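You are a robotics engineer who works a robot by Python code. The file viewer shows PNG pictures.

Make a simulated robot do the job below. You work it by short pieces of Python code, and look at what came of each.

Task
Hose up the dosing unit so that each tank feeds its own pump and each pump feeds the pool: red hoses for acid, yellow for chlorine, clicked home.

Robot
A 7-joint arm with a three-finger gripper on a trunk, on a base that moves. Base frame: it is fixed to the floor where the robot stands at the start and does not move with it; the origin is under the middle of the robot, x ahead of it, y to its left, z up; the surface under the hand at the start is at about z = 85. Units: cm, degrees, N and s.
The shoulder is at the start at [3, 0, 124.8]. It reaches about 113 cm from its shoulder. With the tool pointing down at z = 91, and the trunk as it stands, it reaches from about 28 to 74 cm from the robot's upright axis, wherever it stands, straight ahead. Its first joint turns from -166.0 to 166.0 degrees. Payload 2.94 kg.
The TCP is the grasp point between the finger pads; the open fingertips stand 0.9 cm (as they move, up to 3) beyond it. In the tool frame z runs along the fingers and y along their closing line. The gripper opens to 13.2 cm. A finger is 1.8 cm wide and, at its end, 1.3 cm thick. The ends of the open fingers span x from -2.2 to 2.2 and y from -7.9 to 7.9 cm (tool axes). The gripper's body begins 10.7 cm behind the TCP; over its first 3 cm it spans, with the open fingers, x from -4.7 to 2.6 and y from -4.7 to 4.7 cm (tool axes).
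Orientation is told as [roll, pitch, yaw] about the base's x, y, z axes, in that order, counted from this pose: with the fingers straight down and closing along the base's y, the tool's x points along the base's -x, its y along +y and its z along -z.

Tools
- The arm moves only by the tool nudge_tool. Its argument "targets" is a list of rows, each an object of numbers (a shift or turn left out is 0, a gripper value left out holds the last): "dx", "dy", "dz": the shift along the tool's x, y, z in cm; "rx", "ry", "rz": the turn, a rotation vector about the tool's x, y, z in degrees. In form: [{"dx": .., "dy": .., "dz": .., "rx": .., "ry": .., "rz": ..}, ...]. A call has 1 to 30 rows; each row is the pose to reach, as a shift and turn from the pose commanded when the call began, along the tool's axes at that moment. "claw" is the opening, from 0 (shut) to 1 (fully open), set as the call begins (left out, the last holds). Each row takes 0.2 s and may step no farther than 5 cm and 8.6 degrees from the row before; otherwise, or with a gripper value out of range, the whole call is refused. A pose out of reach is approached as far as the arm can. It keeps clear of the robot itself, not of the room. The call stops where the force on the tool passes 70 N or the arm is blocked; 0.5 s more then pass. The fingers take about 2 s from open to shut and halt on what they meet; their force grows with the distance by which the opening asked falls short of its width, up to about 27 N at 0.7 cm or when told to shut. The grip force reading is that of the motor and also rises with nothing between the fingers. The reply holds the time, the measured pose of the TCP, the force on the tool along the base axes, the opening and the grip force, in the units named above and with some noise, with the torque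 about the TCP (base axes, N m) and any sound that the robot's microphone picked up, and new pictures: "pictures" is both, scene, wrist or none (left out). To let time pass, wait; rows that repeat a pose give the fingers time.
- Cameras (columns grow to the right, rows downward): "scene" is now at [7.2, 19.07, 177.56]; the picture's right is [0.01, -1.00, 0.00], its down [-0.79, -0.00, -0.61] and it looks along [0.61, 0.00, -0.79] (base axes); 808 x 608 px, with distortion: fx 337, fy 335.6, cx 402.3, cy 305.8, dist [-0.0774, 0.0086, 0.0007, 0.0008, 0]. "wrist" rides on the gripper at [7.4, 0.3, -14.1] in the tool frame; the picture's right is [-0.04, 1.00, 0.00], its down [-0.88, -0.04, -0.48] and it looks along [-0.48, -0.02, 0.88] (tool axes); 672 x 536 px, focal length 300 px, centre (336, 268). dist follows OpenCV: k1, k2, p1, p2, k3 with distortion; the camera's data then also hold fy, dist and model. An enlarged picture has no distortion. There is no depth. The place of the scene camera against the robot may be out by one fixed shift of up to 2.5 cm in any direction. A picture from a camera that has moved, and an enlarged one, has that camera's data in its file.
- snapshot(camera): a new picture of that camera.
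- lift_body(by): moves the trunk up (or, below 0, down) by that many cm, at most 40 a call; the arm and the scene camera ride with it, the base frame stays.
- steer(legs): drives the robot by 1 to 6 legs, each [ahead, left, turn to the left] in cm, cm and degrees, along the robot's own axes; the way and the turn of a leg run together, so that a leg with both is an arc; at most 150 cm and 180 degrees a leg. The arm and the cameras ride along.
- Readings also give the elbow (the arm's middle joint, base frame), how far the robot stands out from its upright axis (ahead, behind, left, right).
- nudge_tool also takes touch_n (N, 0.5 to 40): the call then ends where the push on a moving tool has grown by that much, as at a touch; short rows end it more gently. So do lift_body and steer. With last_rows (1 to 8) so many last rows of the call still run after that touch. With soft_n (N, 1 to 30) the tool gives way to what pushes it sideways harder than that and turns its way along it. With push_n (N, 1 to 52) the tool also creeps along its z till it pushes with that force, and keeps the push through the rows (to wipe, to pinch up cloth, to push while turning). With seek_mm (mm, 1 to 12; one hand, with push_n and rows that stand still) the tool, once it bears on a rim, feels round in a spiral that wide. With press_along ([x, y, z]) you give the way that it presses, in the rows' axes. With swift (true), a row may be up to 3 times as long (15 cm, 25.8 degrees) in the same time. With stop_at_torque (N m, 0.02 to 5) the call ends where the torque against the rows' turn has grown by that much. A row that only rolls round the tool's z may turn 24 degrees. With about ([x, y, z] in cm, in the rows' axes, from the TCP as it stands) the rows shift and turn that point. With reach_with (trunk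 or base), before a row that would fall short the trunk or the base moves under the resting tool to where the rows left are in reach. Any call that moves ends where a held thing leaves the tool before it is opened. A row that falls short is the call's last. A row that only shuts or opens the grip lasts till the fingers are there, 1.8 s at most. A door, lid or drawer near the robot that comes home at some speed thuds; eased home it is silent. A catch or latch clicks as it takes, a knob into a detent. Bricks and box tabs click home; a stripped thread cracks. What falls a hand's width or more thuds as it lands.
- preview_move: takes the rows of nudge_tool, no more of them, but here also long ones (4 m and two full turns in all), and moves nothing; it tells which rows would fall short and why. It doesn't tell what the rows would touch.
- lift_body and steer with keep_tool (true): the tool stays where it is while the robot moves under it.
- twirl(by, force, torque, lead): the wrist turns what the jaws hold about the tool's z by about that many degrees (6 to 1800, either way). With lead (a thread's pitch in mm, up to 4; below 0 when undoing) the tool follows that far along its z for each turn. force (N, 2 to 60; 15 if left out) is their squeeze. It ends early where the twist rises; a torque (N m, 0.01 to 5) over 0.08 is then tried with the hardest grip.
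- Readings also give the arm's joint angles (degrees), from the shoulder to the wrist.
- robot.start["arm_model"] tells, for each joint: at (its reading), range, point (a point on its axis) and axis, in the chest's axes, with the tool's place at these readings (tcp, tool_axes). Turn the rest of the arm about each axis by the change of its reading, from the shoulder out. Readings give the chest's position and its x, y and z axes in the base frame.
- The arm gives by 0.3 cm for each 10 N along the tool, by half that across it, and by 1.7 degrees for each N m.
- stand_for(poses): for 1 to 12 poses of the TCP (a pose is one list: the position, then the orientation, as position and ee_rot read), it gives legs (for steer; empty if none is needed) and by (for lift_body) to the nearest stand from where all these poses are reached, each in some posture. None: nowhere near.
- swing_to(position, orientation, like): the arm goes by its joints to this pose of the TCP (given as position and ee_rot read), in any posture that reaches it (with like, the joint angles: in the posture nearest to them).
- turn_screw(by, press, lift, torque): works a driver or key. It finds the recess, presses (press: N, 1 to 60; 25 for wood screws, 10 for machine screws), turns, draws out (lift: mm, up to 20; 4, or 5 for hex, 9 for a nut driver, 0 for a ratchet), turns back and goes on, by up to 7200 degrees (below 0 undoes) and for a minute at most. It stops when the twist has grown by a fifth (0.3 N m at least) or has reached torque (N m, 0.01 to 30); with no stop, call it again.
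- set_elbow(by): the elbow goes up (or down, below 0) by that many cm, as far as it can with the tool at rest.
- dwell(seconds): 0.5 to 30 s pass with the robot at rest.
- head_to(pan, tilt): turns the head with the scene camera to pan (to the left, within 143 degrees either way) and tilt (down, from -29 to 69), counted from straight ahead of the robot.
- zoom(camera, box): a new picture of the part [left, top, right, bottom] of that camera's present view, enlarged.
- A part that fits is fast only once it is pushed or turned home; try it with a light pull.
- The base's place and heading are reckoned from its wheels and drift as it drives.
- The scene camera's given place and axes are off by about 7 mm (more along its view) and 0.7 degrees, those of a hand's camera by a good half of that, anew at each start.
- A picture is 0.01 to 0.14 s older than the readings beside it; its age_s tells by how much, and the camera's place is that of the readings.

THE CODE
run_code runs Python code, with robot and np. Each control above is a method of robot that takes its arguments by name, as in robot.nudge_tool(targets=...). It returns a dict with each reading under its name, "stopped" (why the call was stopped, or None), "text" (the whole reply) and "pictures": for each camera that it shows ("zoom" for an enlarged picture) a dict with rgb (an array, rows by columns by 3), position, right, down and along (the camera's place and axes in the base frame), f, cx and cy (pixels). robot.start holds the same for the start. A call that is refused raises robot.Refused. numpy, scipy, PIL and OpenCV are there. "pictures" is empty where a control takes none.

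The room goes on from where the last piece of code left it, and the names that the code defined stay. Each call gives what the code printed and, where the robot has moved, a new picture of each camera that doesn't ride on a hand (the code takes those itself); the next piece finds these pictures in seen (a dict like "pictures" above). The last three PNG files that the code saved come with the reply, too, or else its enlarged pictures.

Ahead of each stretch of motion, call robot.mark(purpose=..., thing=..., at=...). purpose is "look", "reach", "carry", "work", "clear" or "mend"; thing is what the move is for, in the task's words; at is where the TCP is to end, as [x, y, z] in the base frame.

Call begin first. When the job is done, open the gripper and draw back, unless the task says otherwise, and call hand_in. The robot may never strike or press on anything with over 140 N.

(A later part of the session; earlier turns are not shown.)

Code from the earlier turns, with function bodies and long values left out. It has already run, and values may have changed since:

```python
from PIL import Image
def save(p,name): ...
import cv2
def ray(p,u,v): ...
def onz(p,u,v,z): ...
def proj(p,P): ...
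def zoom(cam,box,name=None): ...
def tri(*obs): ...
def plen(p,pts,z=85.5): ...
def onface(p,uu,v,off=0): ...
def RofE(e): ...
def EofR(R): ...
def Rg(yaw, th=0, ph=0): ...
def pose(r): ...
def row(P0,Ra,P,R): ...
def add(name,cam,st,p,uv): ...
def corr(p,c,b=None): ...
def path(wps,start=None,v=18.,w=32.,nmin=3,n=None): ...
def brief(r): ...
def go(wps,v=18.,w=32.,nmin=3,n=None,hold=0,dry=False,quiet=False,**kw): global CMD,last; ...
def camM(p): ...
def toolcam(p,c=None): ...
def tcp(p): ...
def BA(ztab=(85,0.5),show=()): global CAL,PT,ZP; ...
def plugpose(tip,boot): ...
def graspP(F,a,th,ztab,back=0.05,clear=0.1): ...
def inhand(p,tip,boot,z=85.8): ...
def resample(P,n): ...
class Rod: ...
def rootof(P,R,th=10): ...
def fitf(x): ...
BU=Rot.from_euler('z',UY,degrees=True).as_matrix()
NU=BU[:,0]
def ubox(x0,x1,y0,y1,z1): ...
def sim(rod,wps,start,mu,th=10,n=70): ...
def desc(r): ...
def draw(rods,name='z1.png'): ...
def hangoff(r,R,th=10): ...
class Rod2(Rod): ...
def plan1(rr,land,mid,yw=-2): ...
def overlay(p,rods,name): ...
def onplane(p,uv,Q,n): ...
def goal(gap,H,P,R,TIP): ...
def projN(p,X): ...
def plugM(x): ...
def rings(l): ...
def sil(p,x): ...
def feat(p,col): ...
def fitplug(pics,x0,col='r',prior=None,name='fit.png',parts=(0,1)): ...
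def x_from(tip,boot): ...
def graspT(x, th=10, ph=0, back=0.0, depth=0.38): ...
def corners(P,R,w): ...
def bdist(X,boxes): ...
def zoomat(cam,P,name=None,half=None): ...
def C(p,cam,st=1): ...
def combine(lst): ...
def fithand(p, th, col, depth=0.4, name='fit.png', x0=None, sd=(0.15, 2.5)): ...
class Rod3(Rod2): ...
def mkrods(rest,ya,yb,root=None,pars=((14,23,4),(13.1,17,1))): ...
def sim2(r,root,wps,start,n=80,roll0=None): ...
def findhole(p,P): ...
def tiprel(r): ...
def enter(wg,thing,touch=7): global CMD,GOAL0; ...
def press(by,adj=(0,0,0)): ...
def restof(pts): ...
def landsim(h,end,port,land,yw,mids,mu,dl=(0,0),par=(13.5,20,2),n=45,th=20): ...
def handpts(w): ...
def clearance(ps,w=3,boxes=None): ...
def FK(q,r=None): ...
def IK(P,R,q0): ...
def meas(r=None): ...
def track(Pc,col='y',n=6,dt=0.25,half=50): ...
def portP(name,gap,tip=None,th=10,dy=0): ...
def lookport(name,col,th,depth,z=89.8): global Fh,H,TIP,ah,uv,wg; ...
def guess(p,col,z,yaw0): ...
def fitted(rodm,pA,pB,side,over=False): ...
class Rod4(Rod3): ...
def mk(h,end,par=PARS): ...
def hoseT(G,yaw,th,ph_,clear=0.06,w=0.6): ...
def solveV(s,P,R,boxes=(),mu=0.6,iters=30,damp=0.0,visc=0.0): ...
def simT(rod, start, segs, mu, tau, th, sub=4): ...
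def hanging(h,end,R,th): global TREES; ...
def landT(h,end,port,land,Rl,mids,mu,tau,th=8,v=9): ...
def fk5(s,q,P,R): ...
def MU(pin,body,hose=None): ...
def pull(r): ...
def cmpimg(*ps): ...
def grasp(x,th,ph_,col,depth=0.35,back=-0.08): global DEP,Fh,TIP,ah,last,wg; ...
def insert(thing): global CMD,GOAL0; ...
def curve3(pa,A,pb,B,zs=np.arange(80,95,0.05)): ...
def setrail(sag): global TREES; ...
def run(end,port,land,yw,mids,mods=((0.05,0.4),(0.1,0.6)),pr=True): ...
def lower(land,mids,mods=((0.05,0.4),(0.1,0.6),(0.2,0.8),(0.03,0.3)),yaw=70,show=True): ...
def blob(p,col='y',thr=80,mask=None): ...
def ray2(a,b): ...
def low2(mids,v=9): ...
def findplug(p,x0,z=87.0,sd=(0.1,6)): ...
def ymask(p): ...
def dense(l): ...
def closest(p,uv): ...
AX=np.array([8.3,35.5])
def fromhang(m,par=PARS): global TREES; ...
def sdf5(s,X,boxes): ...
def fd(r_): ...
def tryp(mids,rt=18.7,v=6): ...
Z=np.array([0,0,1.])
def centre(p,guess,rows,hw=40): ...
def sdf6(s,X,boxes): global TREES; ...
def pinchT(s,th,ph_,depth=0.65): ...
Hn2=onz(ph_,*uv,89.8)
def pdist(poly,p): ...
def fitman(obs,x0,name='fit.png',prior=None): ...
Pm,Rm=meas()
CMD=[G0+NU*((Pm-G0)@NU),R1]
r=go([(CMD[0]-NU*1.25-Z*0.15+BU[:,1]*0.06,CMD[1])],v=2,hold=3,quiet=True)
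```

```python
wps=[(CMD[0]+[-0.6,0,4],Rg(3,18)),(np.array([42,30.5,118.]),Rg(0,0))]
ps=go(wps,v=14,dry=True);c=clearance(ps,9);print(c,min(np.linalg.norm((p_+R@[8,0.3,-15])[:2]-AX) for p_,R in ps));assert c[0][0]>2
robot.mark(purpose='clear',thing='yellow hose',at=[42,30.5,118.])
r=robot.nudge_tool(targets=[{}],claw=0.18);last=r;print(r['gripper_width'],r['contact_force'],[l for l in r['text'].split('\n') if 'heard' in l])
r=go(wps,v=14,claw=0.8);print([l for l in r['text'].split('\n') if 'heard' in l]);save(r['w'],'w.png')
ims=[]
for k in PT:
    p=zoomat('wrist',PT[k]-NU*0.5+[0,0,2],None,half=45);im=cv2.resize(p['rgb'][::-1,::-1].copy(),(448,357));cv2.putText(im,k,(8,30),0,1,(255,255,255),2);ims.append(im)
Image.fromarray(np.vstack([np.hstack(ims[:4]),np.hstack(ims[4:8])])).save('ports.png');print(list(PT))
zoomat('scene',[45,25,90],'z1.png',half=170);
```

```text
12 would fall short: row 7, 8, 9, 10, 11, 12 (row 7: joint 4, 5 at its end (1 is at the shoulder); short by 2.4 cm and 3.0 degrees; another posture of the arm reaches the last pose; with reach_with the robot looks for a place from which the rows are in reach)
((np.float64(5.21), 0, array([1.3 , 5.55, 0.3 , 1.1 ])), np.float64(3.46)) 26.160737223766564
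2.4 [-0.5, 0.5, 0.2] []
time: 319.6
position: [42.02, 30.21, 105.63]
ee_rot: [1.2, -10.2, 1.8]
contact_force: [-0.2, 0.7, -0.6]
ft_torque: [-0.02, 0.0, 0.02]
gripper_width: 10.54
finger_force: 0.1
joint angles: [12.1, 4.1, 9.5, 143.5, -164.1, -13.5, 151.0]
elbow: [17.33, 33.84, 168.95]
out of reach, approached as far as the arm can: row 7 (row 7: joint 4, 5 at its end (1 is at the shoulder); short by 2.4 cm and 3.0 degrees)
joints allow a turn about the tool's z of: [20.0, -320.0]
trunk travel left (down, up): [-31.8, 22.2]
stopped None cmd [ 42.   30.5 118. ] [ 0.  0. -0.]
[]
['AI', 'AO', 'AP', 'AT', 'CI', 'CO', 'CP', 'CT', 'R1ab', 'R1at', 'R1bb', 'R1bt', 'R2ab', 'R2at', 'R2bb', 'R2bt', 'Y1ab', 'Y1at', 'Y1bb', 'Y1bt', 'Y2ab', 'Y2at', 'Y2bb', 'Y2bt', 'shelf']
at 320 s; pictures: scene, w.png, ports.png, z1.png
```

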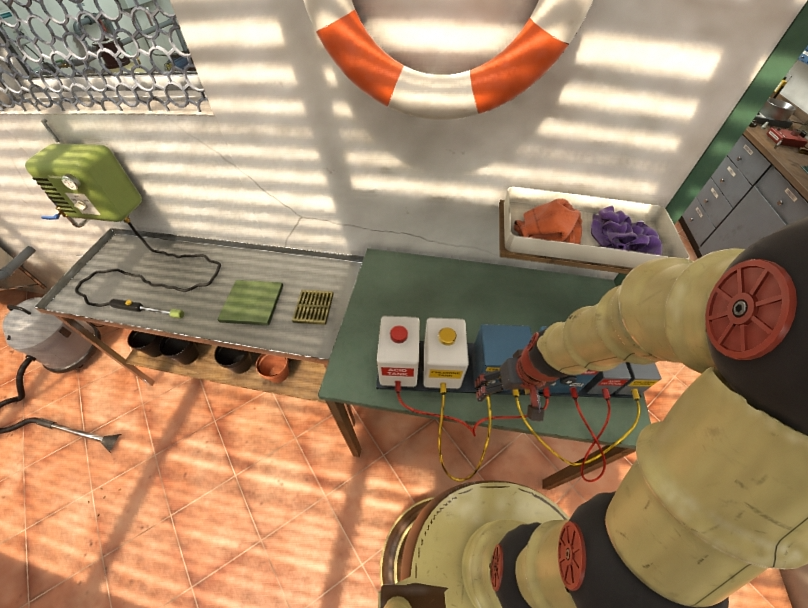

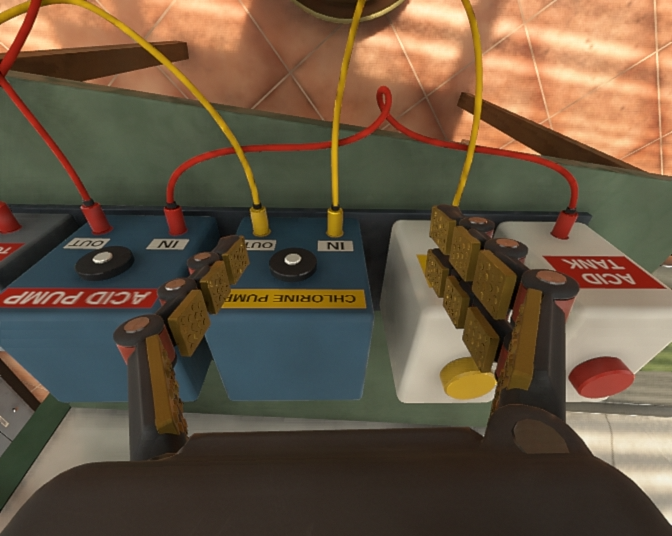

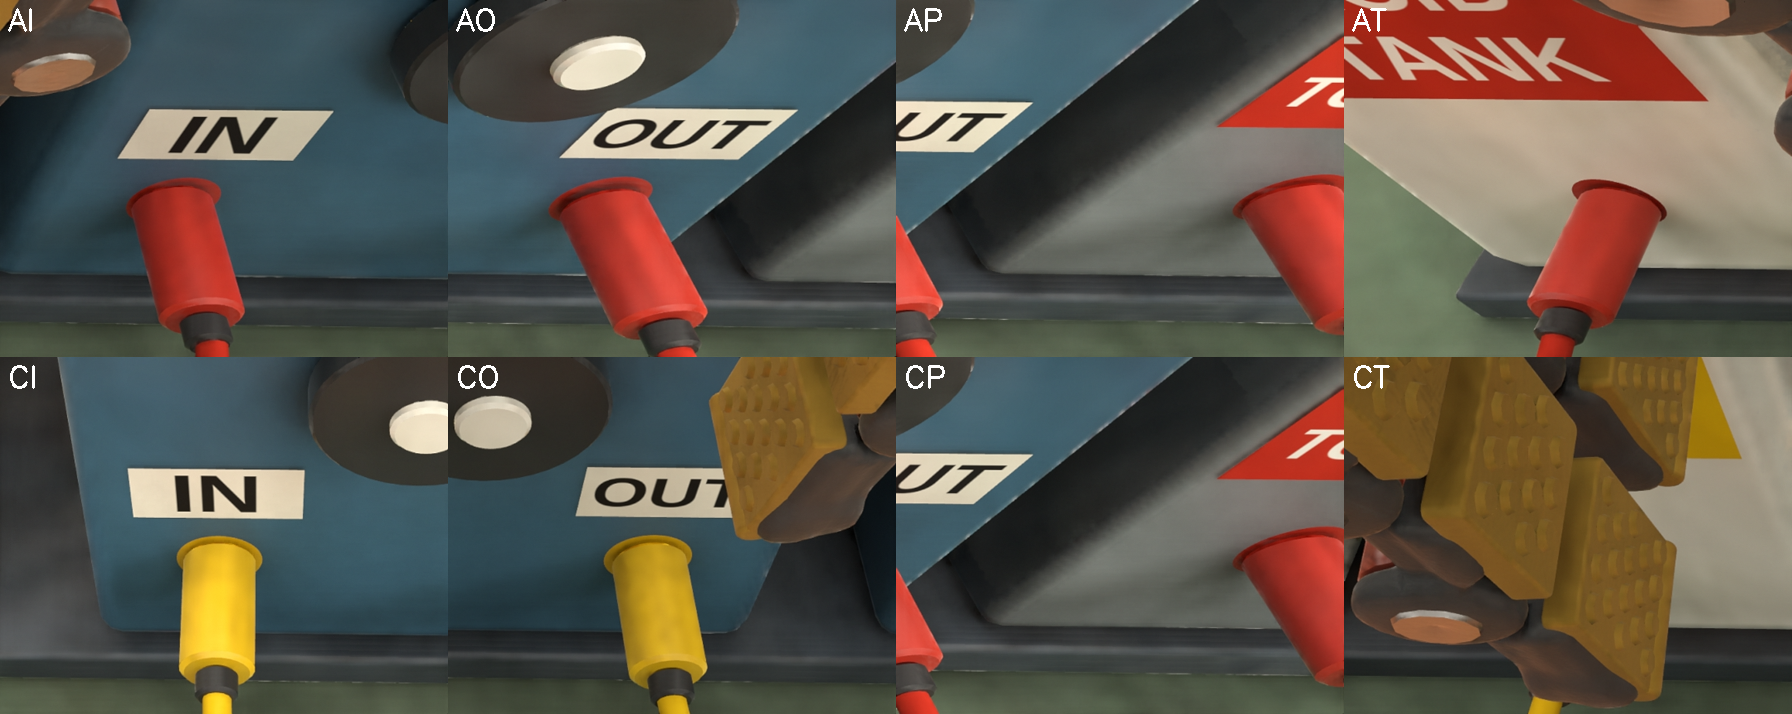

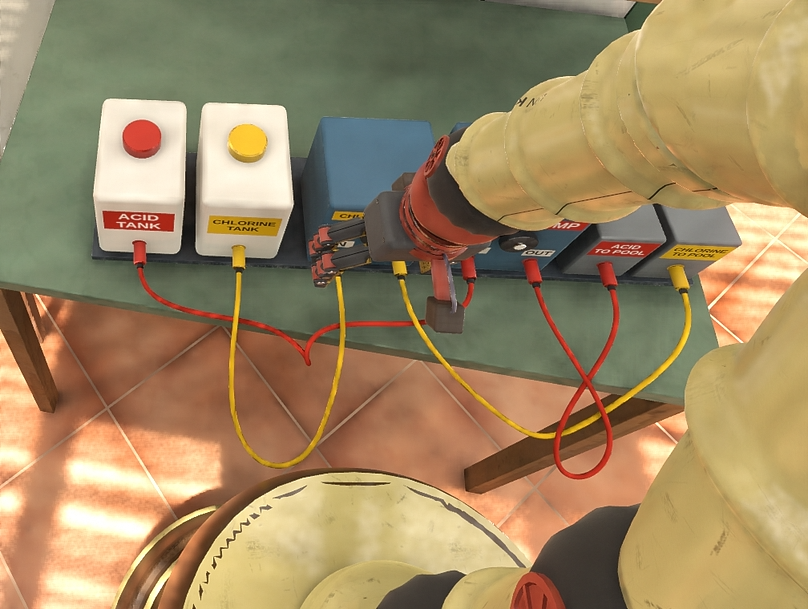

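```python
CMD=list(meas())
ims=[]
for k in ['AT','CT','AO','AP','CP']:
    p=zoomat('scene',PT[k]+[-0.5,0,2],None,half=24);im=cv2.resize(p['rgb'],(404,304));cv2.putText(im,k,(8,30),0,1,(0,255,255),2);ims.append(im)
Image.fromarray(np.hstack(ims)).save('ports.png')
print(clearance([tuple(CMD)],10.5),corners(*CMD,10.5)[:,2].min(),last['contact_force'])
```

```text
((np.float64(6.92), 0, array([ 0. , -6.3,  0.3,  1.1])), np.float64(5.88)) 102.4605804553611 [-0.2, 0.7, -0.6]
at 320 s; pictures: none, as the robot has not moved
```

```python
Image.fromarray(np.hstack(ims)).save('final_ports.png')
```

```text
at 320 s; pictures: none, as the robot has not moved
```

```python
zoomat('scene',[49,49,93],'z1.png',half=50);zoomat('scene',[48,-4,92],'z2.png',half=55);
```

```text
at 320 s; pictures: z1.png, z2.png
```

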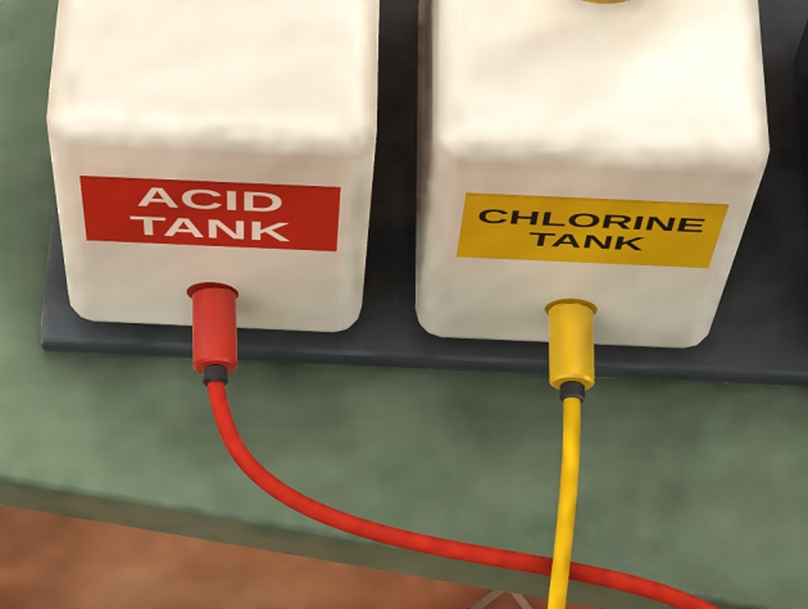

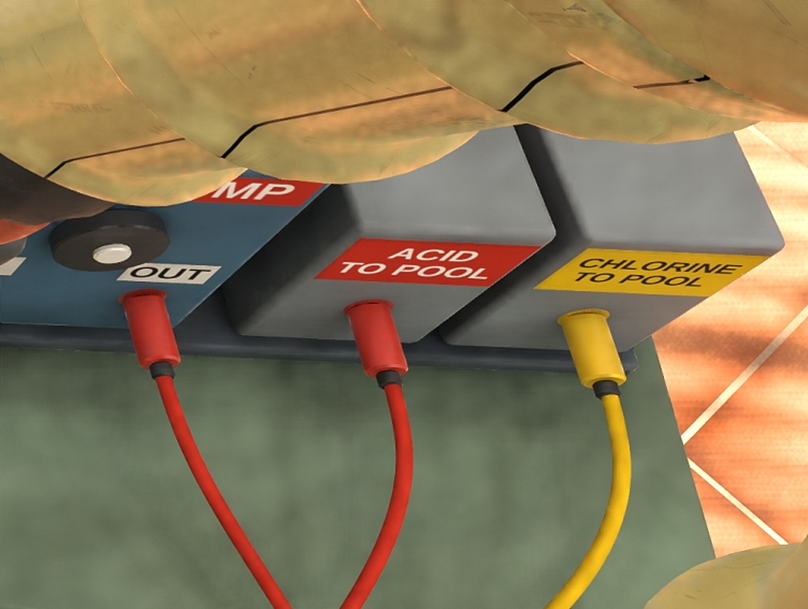

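```python
robot.mark(purpose='clear',thing='dosing unit',at=[float(x) for x in CMD[0]+[0,0,12]])
r=robot.lift_body(by=12);last=r;print(r['stopped'],r['position'],r['contact_force'],r['gripper_width'],[l for l in r['text'].split('\n') if 'heard' in l])
save(robot.snapshot(camera='wrist')['pictures']['wrist'],'w.png');zoomat('scene',[45,25,90],'z1.png',half=160);
```

```text
None [41.84, 30.28, 117.86] [-0.2, 0.6, 0.1] 10.54 []
at 322 s; pictures: scene, w.png, z1.png
```

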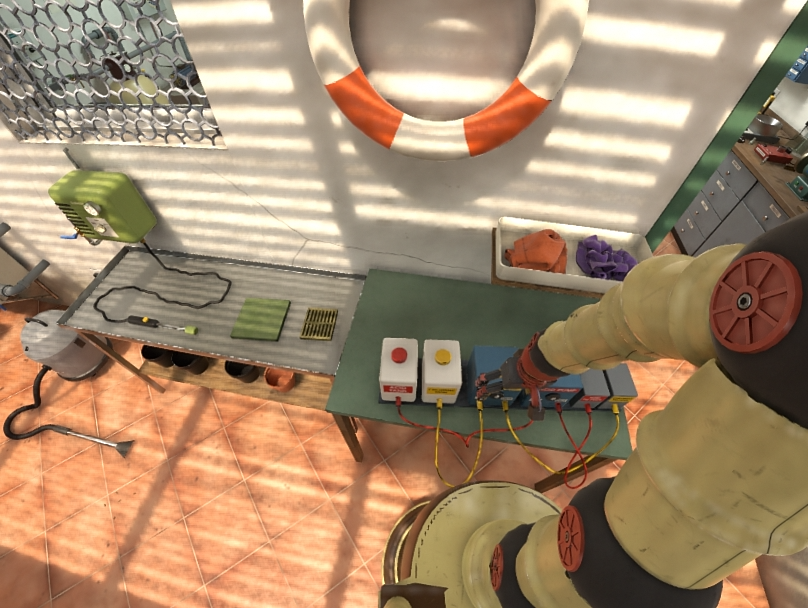

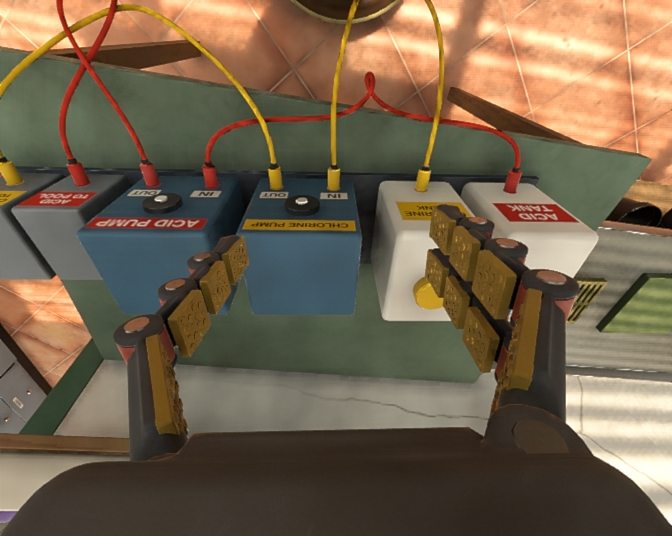

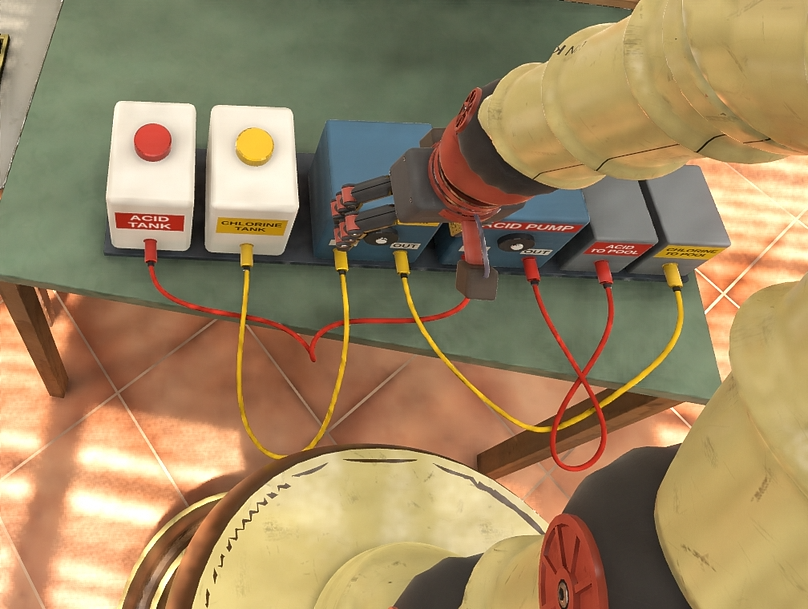

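Request:
hand_in()

```text
Handed in.
```

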